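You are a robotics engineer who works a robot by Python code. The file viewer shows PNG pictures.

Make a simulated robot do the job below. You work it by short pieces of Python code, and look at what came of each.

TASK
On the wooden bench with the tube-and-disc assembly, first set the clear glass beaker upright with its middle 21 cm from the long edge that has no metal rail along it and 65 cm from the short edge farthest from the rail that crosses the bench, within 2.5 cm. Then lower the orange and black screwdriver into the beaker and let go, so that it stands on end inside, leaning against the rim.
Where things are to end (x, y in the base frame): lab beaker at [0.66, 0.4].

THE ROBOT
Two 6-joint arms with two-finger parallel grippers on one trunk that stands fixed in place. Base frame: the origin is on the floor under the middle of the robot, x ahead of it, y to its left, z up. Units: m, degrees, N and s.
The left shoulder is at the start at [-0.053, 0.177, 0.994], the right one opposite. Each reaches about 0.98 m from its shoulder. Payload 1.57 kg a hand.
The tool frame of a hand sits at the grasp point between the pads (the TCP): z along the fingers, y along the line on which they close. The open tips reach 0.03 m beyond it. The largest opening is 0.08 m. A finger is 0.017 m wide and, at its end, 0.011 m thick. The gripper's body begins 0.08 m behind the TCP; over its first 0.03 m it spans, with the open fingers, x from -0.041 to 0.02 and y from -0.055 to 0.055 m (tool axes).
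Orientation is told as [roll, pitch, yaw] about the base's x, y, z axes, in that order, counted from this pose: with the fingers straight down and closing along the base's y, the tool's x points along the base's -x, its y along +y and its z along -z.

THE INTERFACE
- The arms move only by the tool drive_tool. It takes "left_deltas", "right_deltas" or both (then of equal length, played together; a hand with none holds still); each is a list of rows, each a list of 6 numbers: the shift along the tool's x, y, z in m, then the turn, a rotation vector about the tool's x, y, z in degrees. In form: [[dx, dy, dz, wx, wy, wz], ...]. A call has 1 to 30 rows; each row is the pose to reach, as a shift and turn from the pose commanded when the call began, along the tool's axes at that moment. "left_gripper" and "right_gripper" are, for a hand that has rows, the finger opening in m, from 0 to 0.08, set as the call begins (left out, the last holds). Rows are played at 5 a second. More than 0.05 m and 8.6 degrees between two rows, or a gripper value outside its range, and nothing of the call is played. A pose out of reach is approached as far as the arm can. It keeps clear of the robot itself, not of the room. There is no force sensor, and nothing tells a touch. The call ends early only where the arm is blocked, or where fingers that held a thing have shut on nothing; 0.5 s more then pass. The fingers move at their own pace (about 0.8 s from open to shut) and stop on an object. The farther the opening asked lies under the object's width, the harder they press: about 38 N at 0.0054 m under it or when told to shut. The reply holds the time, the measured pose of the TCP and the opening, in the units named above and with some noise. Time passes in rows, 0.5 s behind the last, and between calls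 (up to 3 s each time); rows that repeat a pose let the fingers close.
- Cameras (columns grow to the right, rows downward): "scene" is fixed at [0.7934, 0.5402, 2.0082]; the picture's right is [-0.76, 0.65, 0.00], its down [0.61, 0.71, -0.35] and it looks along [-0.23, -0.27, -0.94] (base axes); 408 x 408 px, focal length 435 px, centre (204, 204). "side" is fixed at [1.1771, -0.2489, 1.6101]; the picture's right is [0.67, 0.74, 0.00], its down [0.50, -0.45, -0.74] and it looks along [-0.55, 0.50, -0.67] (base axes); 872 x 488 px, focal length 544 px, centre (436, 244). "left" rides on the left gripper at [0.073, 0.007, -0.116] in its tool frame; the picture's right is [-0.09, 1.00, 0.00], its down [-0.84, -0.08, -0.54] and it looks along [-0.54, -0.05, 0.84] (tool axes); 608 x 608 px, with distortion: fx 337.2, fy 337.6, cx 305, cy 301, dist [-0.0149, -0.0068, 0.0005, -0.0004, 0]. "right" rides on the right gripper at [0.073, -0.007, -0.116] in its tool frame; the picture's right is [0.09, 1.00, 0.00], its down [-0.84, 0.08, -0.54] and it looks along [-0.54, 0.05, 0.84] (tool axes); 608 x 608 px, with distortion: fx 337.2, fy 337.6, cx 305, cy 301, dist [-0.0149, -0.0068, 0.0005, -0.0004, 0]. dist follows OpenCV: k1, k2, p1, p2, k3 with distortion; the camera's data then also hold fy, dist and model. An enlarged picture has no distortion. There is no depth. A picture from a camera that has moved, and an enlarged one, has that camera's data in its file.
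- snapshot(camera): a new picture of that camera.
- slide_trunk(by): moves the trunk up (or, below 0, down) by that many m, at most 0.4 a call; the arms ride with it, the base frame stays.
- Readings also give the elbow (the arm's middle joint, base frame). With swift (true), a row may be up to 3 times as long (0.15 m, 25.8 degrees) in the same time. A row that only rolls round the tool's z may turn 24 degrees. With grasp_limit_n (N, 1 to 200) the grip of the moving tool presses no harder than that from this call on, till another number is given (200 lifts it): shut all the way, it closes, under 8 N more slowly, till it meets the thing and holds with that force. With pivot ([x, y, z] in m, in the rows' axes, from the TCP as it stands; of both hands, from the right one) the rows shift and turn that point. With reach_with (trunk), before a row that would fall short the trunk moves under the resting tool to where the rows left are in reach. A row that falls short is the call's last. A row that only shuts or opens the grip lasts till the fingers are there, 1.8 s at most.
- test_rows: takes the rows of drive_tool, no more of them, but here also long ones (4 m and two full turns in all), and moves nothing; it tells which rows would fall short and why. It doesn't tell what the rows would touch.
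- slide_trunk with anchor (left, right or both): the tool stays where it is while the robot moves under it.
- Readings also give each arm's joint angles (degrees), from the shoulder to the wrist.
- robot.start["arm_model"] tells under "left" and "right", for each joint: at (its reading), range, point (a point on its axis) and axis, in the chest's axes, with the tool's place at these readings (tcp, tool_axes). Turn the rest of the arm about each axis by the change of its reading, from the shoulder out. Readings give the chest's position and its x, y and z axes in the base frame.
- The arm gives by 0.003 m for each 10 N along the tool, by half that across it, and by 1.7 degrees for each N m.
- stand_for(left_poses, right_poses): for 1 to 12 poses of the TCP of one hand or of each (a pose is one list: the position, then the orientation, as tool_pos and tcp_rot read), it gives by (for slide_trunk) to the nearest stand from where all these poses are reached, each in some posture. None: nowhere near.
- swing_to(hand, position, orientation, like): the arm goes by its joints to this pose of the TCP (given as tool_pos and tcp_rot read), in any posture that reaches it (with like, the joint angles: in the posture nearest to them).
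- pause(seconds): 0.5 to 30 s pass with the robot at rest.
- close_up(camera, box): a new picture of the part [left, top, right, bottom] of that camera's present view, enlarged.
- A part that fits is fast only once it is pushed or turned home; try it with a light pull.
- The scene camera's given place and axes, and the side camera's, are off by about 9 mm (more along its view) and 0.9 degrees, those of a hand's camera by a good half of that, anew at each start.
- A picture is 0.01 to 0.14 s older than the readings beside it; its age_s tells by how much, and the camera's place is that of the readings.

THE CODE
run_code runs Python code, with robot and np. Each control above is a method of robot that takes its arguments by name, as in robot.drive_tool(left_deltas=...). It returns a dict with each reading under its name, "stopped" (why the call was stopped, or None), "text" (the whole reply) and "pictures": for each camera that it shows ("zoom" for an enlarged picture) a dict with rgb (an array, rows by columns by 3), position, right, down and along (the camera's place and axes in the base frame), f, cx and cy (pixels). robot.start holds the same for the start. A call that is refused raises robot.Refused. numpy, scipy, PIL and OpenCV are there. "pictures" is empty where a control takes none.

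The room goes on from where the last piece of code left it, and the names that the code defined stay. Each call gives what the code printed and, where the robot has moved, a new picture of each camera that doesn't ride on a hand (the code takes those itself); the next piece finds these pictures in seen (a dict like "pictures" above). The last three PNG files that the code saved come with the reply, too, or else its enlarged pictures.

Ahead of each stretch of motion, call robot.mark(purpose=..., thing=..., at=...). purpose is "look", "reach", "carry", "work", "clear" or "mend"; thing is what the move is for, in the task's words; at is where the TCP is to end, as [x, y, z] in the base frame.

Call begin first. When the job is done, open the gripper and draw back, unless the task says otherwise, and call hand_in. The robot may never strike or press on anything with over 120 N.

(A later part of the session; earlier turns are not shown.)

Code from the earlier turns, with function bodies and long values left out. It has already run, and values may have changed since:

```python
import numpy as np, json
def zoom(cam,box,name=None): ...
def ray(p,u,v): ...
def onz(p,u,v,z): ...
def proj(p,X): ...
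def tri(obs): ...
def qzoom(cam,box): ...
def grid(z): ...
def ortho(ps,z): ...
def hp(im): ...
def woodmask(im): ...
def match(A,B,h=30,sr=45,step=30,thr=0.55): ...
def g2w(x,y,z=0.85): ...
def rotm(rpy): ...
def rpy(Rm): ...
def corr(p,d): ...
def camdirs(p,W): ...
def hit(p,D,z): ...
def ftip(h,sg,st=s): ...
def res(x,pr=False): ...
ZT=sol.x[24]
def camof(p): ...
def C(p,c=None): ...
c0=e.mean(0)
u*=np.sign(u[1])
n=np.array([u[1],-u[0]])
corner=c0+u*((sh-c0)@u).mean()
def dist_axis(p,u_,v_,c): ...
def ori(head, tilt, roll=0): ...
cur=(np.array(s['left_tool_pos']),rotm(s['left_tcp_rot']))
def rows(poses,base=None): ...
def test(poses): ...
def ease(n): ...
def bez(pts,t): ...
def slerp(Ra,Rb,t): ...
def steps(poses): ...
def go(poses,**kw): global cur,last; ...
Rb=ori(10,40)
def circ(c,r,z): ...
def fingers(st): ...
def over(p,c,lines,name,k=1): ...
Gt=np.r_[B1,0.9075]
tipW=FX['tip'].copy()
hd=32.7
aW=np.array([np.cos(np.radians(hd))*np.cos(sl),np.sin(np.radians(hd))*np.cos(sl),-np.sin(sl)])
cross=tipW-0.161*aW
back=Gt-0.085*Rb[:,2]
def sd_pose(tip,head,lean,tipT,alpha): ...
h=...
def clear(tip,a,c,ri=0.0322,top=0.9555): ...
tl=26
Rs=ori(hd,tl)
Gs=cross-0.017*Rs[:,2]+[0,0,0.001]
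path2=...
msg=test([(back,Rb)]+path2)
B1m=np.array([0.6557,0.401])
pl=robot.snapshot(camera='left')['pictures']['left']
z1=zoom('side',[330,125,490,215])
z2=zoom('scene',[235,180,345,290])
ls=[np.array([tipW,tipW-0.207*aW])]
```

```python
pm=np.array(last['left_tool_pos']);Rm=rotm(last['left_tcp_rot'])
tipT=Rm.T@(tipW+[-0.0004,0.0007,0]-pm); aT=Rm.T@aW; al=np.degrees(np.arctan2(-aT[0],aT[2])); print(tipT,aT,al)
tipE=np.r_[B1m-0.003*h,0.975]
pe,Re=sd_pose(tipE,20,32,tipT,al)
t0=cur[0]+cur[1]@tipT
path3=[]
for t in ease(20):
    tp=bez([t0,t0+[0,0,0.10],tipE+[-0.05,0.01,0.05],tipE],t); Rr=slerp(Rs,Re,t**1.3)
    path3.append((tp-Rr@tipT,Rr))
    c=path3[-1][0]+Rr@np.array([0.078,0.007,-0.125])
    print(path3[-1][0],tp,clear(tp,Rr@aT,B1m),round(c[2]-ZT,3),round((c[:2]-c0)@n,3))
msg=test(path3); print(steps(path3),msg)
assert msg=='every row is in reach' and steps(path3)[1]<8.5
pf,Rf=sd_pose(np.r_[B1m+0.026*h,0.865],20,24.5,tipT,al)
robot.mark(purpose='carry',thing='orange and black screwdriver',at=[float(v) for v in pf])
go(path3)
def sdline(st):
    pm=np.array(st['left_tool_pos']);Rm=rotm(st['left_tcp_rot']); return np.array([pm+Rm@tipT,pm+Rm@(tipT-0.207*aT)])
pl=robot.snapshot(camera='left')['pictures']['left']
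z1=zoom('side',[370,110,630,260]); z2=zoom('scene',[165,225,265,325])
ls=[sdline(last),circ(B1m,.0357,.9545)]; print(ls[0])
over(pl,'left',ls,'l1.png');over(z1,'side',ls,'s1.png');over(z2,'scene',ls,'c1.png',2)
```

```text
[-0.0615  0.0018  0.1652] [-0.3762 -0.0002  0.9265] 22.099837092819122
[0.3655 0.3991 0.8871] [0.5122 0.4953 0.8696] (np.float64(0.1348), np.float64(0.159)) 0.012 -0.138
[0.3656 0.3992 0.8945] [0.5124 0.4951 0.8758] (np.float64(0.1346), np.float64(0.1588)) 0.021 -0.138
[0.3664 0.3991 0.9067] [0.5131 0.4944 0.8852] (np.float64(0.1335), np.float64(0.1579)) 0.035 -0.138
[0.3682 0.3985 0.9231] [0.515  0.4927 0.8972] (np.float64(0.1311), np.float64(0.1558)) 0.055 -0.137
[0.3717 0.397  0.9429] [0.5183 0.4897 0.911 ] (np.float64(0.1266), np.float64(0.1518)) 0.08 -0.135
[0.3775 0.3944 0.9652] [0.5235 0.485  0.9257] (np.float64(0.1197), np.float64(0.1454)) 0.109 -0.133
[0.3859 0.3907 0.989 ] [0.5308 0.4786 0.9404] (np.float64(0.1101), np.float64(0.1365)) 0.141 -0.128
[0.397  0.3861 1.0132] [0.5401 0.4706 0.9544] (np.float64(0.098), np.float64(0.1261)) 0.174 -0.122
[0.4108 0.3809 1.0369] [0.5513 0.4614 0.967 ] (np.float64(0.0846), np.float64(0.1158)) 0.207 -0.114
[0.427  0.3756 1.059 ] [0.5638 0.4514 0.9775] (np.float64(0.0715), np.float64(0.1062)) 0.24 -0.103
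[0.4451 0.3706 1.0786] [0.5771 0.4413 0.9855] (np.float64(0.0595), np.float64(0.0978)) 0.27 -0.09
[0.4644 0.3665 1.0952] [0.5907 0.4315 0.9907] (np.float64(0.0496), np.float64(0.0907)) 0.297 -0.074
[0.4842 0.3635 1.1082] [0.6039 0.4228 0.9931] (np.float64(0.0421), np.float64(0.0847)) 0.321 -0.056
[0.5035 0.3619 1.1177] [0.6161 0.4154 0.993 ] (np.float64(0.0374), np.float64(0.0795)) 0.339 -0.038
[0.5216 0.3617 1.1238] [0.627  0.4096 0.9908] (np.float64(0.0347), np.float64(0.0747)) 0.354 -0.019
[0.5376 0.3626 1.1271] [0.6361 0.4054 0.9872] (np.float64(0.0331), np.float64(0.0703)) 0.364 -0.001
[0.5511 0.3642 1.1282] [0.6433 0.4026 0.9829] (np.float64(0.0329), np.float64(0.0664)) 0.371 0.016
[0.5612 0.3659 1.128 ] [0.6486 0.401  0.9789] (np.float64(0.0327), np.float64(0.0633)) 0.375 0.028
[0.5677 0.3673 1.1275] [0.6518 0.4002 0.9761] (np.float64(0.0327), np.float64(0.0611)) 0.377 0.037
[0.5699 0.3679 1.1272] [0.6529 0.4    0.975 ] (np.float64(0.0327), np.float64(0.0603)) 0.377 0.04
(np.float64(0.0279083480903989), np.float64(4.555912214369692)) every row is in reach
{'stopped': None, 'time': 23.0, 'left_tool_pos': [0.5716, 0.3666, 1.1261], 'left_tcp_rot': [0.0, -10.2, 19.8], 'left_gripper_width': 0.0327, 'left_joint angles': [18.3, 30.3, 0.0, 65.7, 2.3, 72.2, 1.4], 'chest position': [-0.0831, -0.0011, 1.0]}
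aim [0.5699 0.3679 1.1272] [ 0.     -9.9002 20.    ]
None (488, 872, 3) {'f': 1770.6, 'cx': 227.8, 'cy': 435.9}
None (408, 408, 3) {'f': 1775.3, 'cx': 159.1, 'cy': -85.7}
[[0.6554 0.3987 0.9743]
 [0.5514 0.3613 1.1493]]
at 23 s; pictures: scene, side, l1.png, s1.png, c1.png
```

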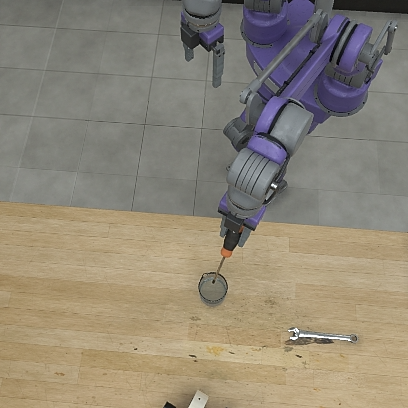

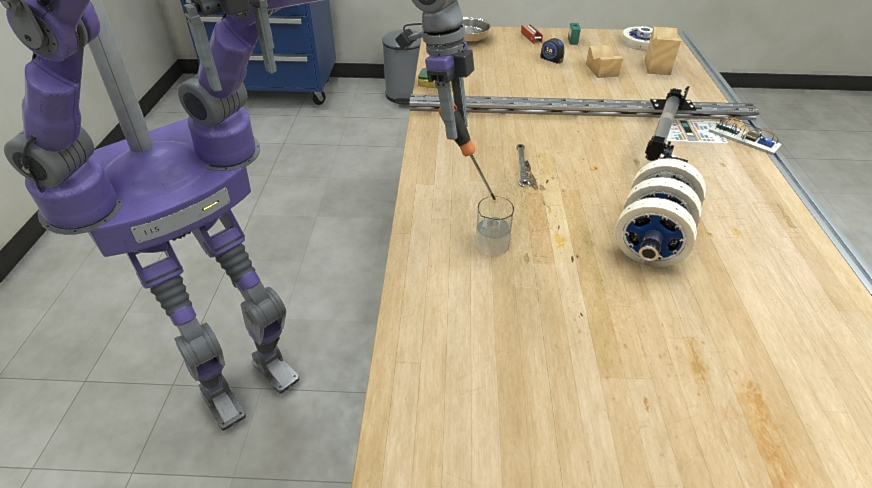

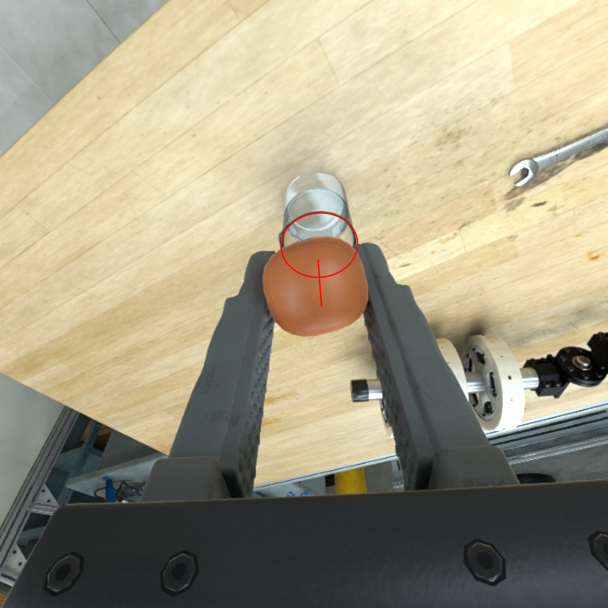

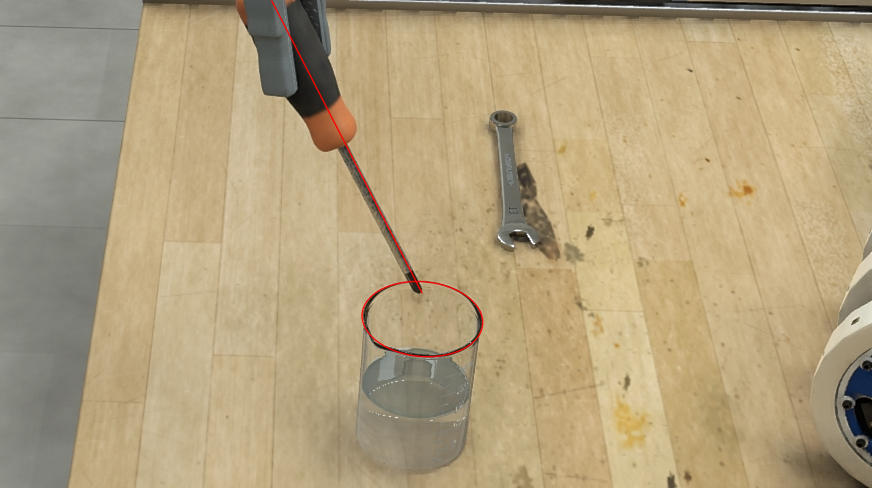

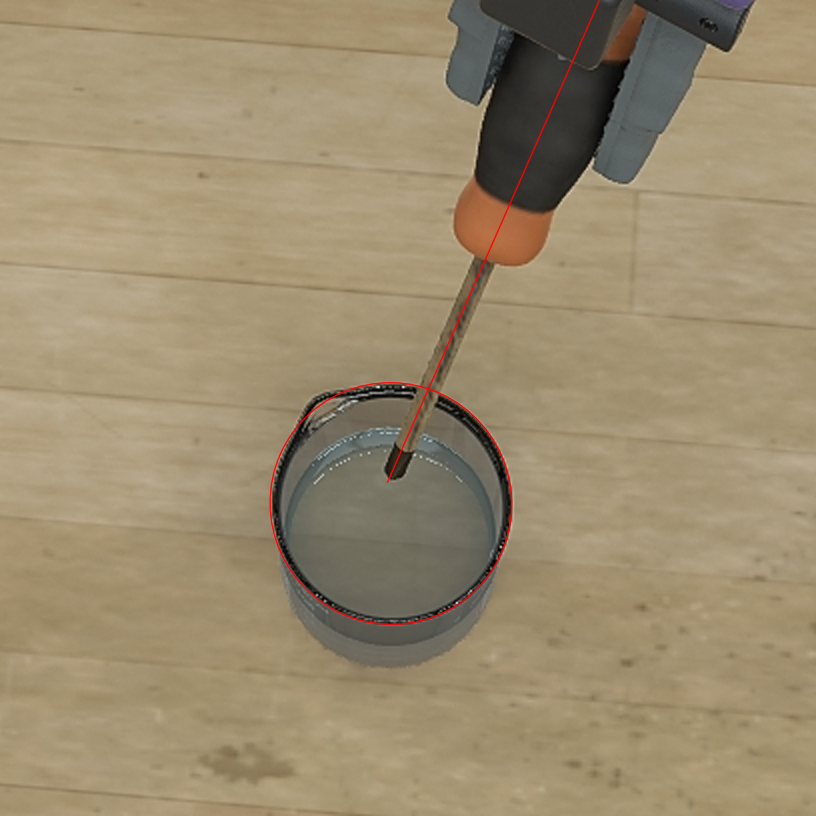

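```python
tp,e1=tri([(C(z1,'side'),419,294),(C(z2,'scene'),391/2,480/2)]); nk,e2=tri([(C(z1,'side'),342,146),(C(z2,'scene'),485/2,258/2)])
print(tp,e1,nk,e2,sdline(last)[0])
pm=np.array(last['left_tool_pos']);Rm=rotm(last['left_tcp_rot'])
tipT2=Rm.T@(tp-pm); print(tipT2,tipT, Rm.T@(tp-nk)/np.linalg.norm(tp-nk))
assert np.linalg.norm(tipT2-tipT)<0.004
tipT=tipT2
ts=cur[0]+cur[1]@tipT; tf=np.r_[B1m+0.0245*h+[-0.0003,0.001],0.866]
path4=[sd_pose(ts+(tf-ts)*t,20,32+(24-32)*t,tipT,al) for t in ease(12)]
for p,Rr in path4: print(p,clear(p+Rr@tipT,Rr@aT,B1m))
msg=test(path4); print(msg)
assert msg=='every row is in reach'
robot.mark(purpose='carry',thing='orange and black screwdriver',at=[float(v) for v in path4[-1][0]])
go(path4)
pl=robot.snapshot(camera='left')['pictures']['left']
z1=zoom('side',[400,150,590,262]); z2=zoom('scene',[175,235,255,315])
ls=[sdline(last),circ(B1m,.0357,.9545)]; print(ls[0])
over(pl,'left',ls,'l1.png');over(z1,'side',ls,'s1.png');over(z2,'scene',ls,'c1.png',2)
```

```text
[0.6537 0.3985 0.9727] [0.0002, 0.0002] [0.6049 0.3798 1.0585] [0.002, 0.002] [0.6554 0.3987 0.9743]
[-0.0595  0.0022  0.1666] [-0.0615  0.0018  0.1652] [-0.3604  0.0097  0.9327]
[0.5708 0.3682 1.1253] (np.float64(0.0293), np.float64(0.0566))
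[0.5734 0.3692 1.1202] (np.float64(0.0274), np.float64(0.051))
[0.5773 0.3707 1.1123] (np.float64(0.0251), np.float64(0.0427))
[0.5823 0.3725 1.1025] (np.float64(0.0224), np.float64(0.0327))
[0.5879 0.3747 1.0912] (np.float64(0.0197), np.float64(0.0229))
[0.5938 0.3769 1.0793] (np.float64(0.0175), np.float64(0.0173))
[0.5998 0.3792 1.0673] (np.float64(0.0177), np.float64(0.0154))
[0.6055 0.3813 1.0559] (np.float64(0.0143), np.float64(0.014))
[0.6105 0.3832 1.0459] (np.float64(0.0113), np.float64(0.0132))
[0.6145 0.3848 1.0378] (np.float64(0.0089), np.float64(0.0072))
[0.6171 0.3858 1.0325] (np.float64(0.0073), np.float64(0.0033))
[0.6181 0.3861 1.0305] (np.float64(0.0067), np.float64(0.0025))
every row is in reach
{'stopped': None, 'time': 25.7, 'left_tool_pos': [0.6185, 0.3848, 1.0291], 'left_tcp_rot': [-0.2, -2.3, 19.9], 'left_gripper_width': 0.0327, 'left_joint angles': [18.3, 50.4, 0.0, 66.5, 2.5, 80.1, 1.4], 'chest position': [-0.0831, -0.001, 1.0]}
aim [0.6181 0.3861 1.0305] [-0.     -1.9002 20.    ]
None (488, 872, 3) {'f': 2371.4, 'cx': 178.9, 'cy': 409.6}
None (408, 408, 3) {'f': 2219.1, 'cx': 147.9, 'cy': -158.1}
[[0.6801 0.4088 0.865 ]
 [0.5995 0.3804 1.0535]]
at 26 s; pictures: scene, side, l1.png, s1.png, c1.png
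```

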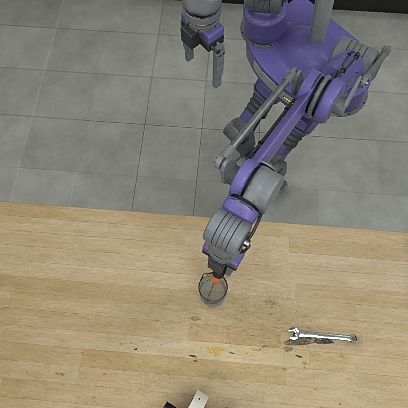

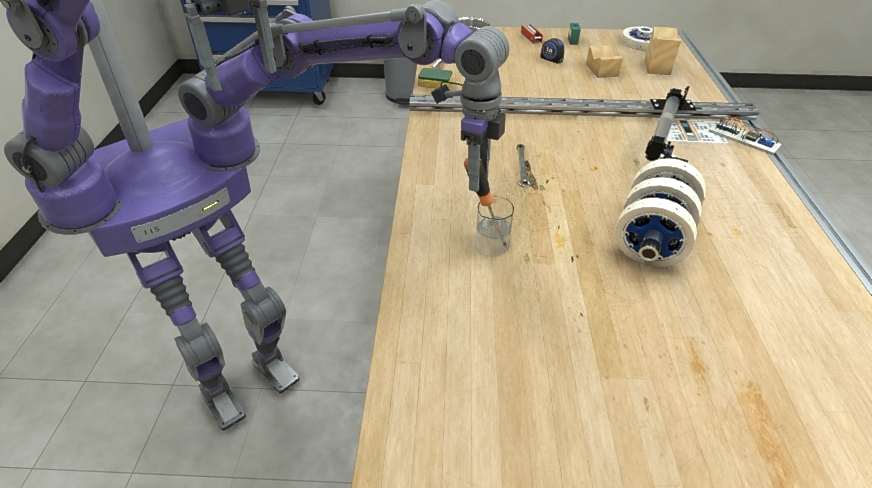

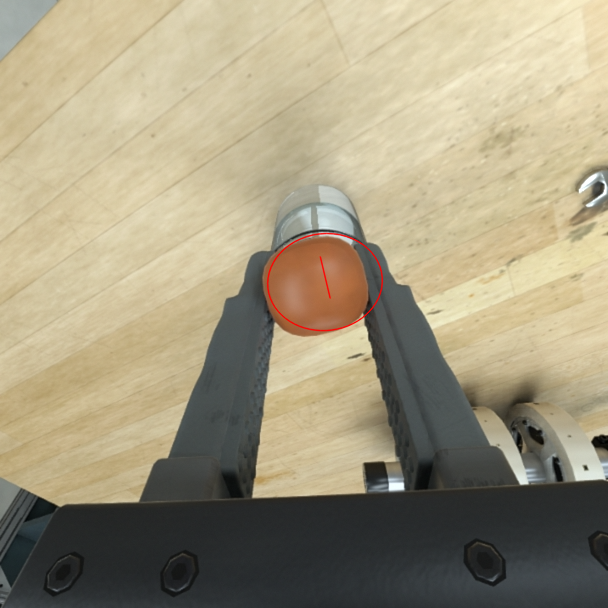

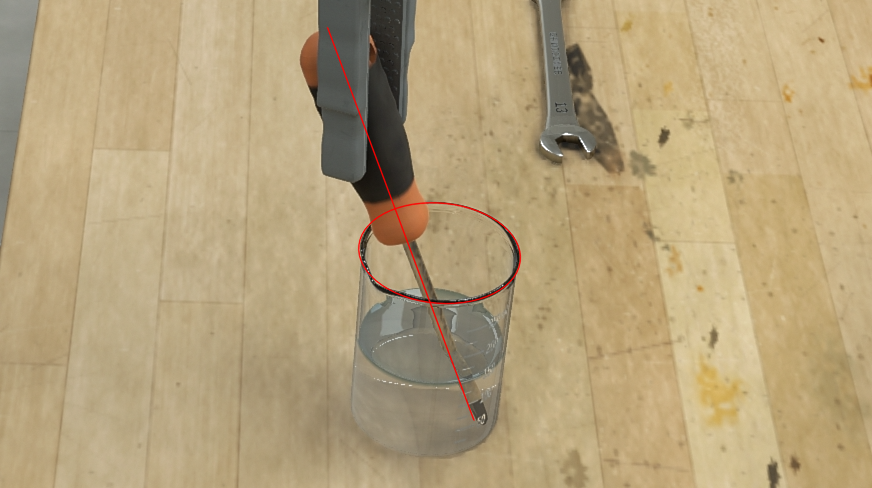

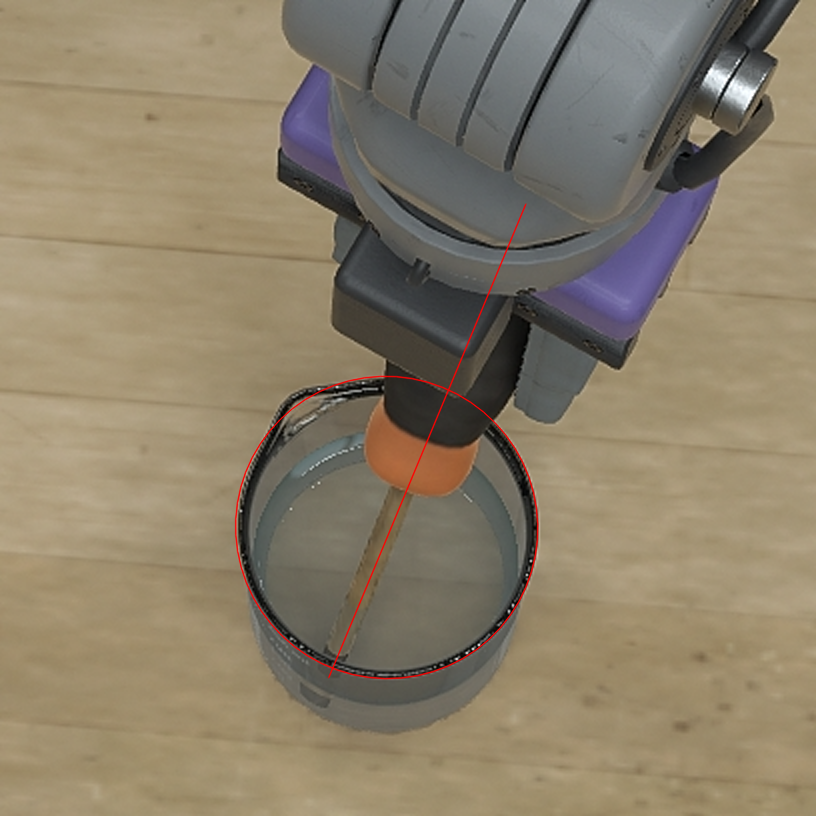

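```python
endp=cur[0]+np.r_[-0.075*h,0.11]; Rend=ori(20,82)
robot.mark(purpose='clear',thing='orange and black screwdriver',at=[float(v) for v in endp])
go([cur],left_gripper=0.08)
pl=robot.snapshot(camera='left')['pictures']['left']
z1=zoom('side',[400,150,590,262]); z2=zoom('scene',[175,235,255,315])
over(pl,'left',ls,'l1.png');over(z1,'side',ls,'s1.png');over(z2,'scene',ls,'c1.png',2)
```

```text
{'stopped': None, 'time': 26.7, 'left_tool_pos': [0.6182, 0.3847, 1.0292], 'left_tcp_rot': [-0.3, -1.9, 20.0], 'left_gripper_width': 0.0796, 'left_joint angles': [18.3, 51.0, 0.0, 65.9, 2.8, 80.5, 1.3], 'chest position': [-0.0829, -0.0011, 1.0]}
aim [0.6181 0.3861 1.0305] [-0.     -1.9002 20.    ]
None (488, 872, 3) {'f': 2371.4, 'cx': 178.9, 'cy': 409.6}
None (408, 408, 3) {'f': 2219.1, 'cx': 147.9, 'cy': -158.1}
at 27 s; pictures: scene, side, l1.png, s1.png, c1.png
```

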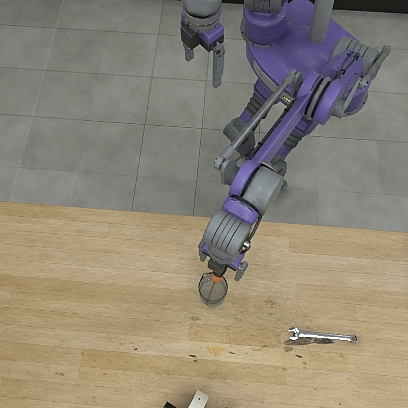

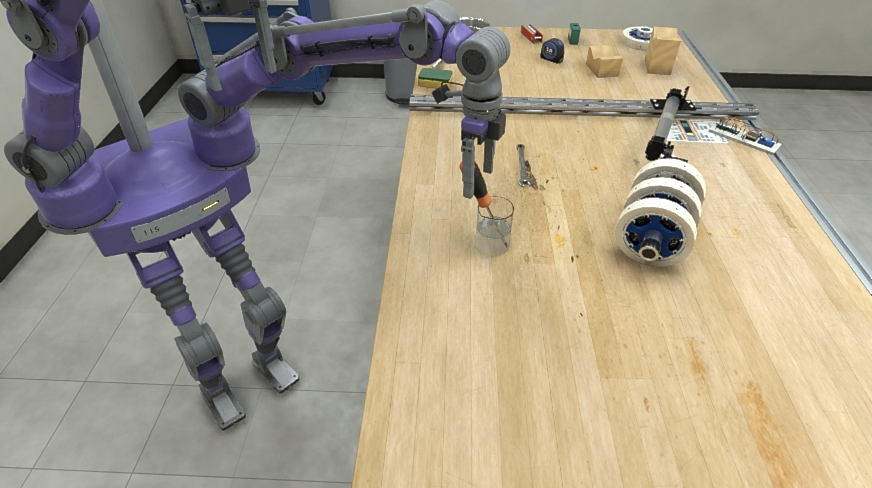

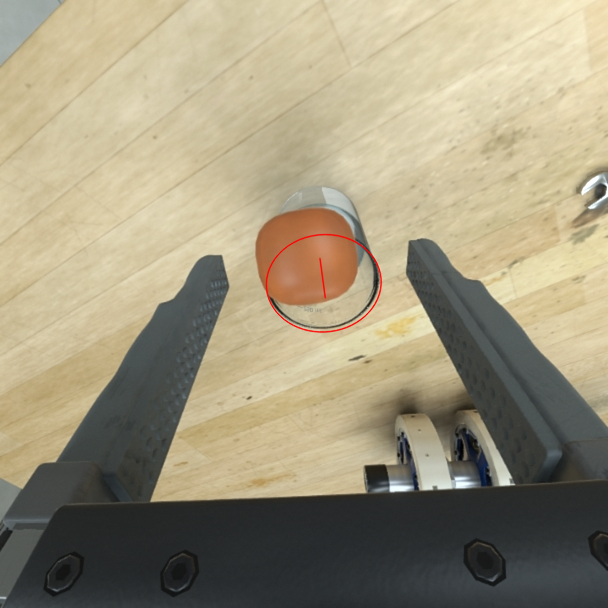

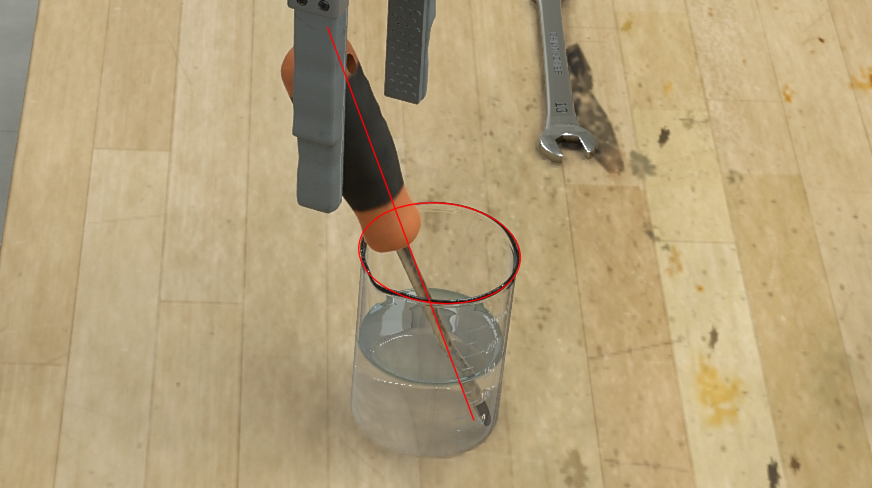

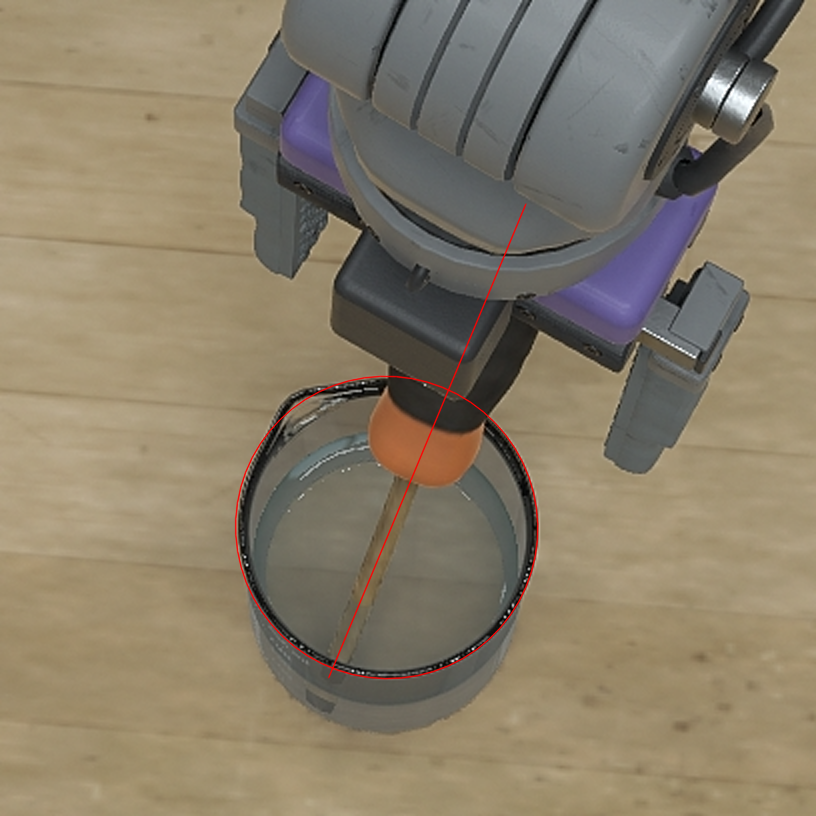

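```python
endp=cur[0]+np.r_[-0.11*h,0.135]; Rend=ori(20,82)
path5=[(bez([cur[0],endp],t),slerp(cur[1],Rend,t)) for t in ease(9)]
msg=test(path5); print(msg,steps(path5)); assert msg=='every row is in reach'
robot.mark(purpose='clear',thing='orange and black screwdriver',at=[float(v) for v in endp])
go(path5)
pl=robot.snapshot(camera='left')['pictures']['left']
z1=zoom('side',[400,150,590,262]); z2=zoom('scene',[175,235,255,315])
ls=[circ(B1m,.0357,.9545)]
over(pl,'left',ls,'l1.png');over(z1,'side',ls,'s1.png');over(z2,'scene',ls,'c1.png',2)
print('from long edge',(B1m-corner)@n,'from short edge',(B1m-corner)@u)
```

```text
every row is in reach (np.float64(0.028904019846905778), np.float64(1.0124558137601012))
{'stopped': None, 'time': 28.8, 'left_tool_pos': [0.5155, 0.3471, 1.1644], 'left_tcp_rot': [0.0, -7.9, 19.9], 'left_gripper_width': 0.0796, 'left_joint angles': [18.5, 20.8, 0.0, 64.0, 2.5, 74.5, 1.2], 'chest position': [-0.0832, -0.0012, 1.0]}
aim [0.5147 0.3485 1.1655] [ 0. -8. 20.]
None (488, 872, 3) {'f': 2371.4, 'cx': 178.9, 'cy': 409.6}
None (408, 408, 3) {'f': 2219.1, 'cx': 147.9, 'cy': -158.1}
from long edge 0.20982581961988353 from short edge 0.6493842259985327
at 29 s; pictures: scene, side, l1.png, s1.png, c1.png
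```

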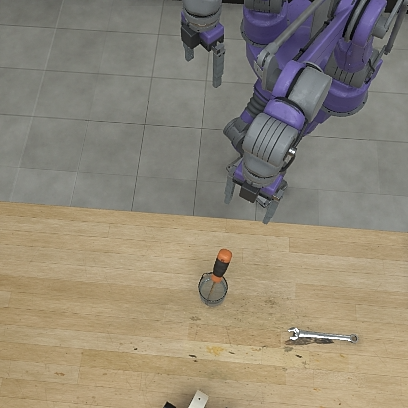

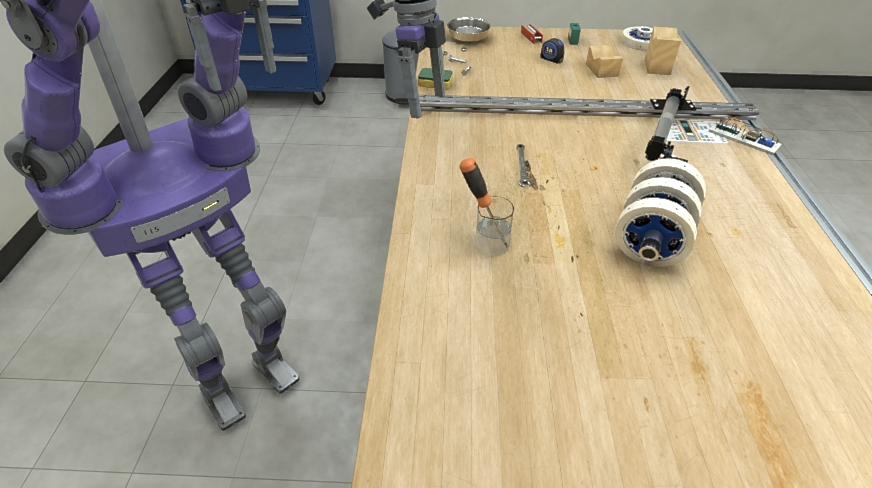

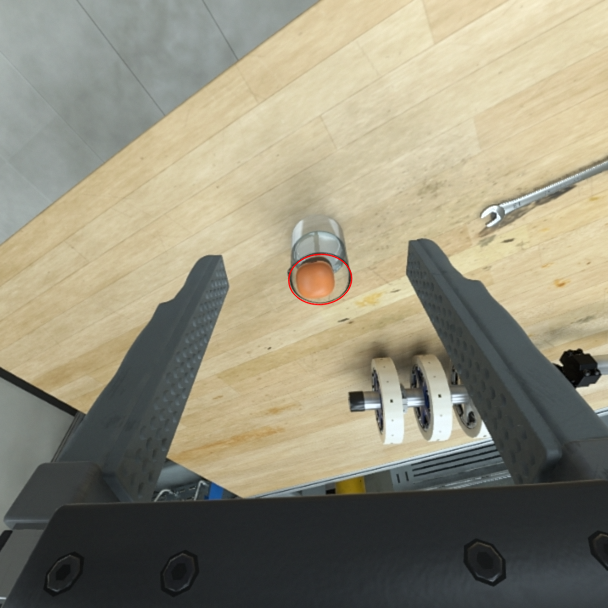

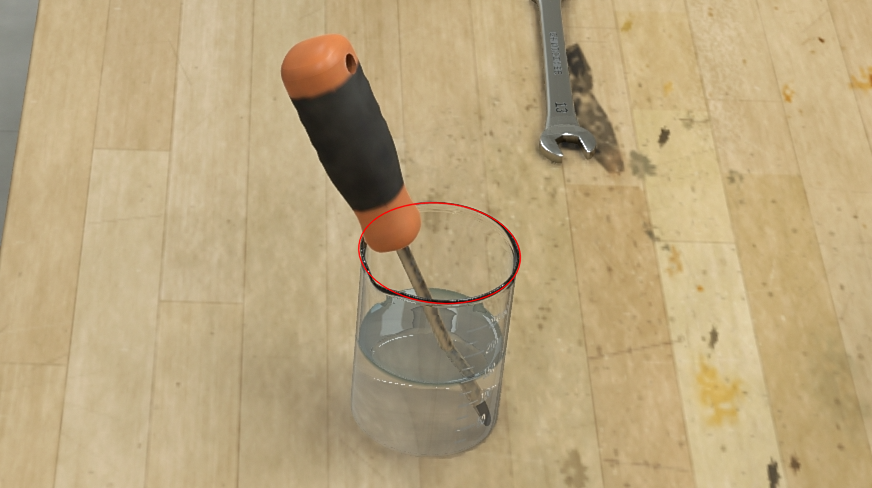

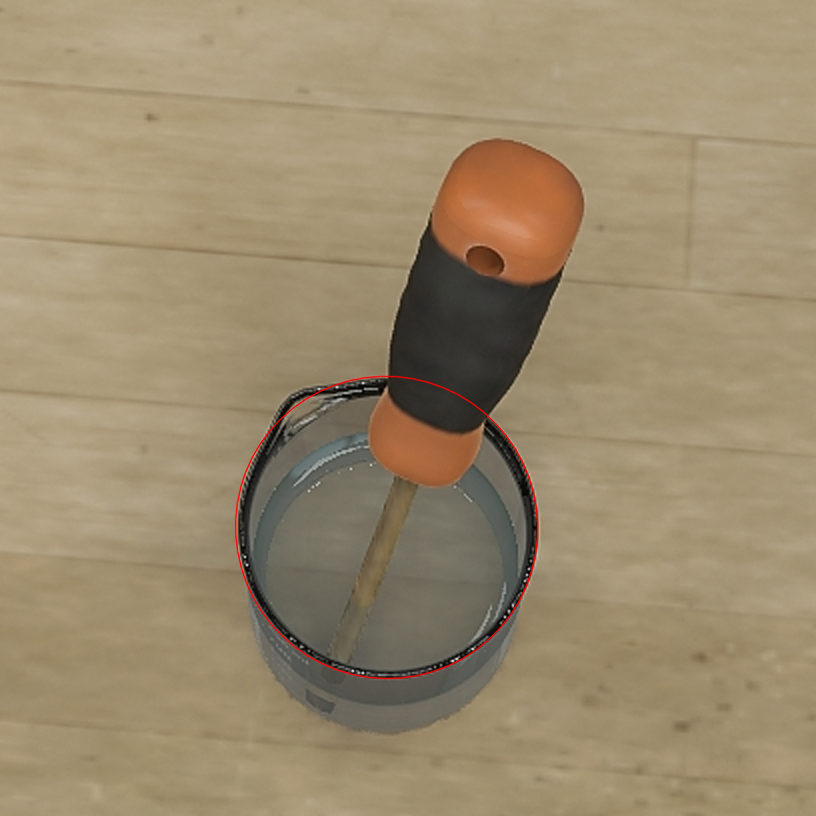

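Request:
hand_in()

```text
Handed in.
```

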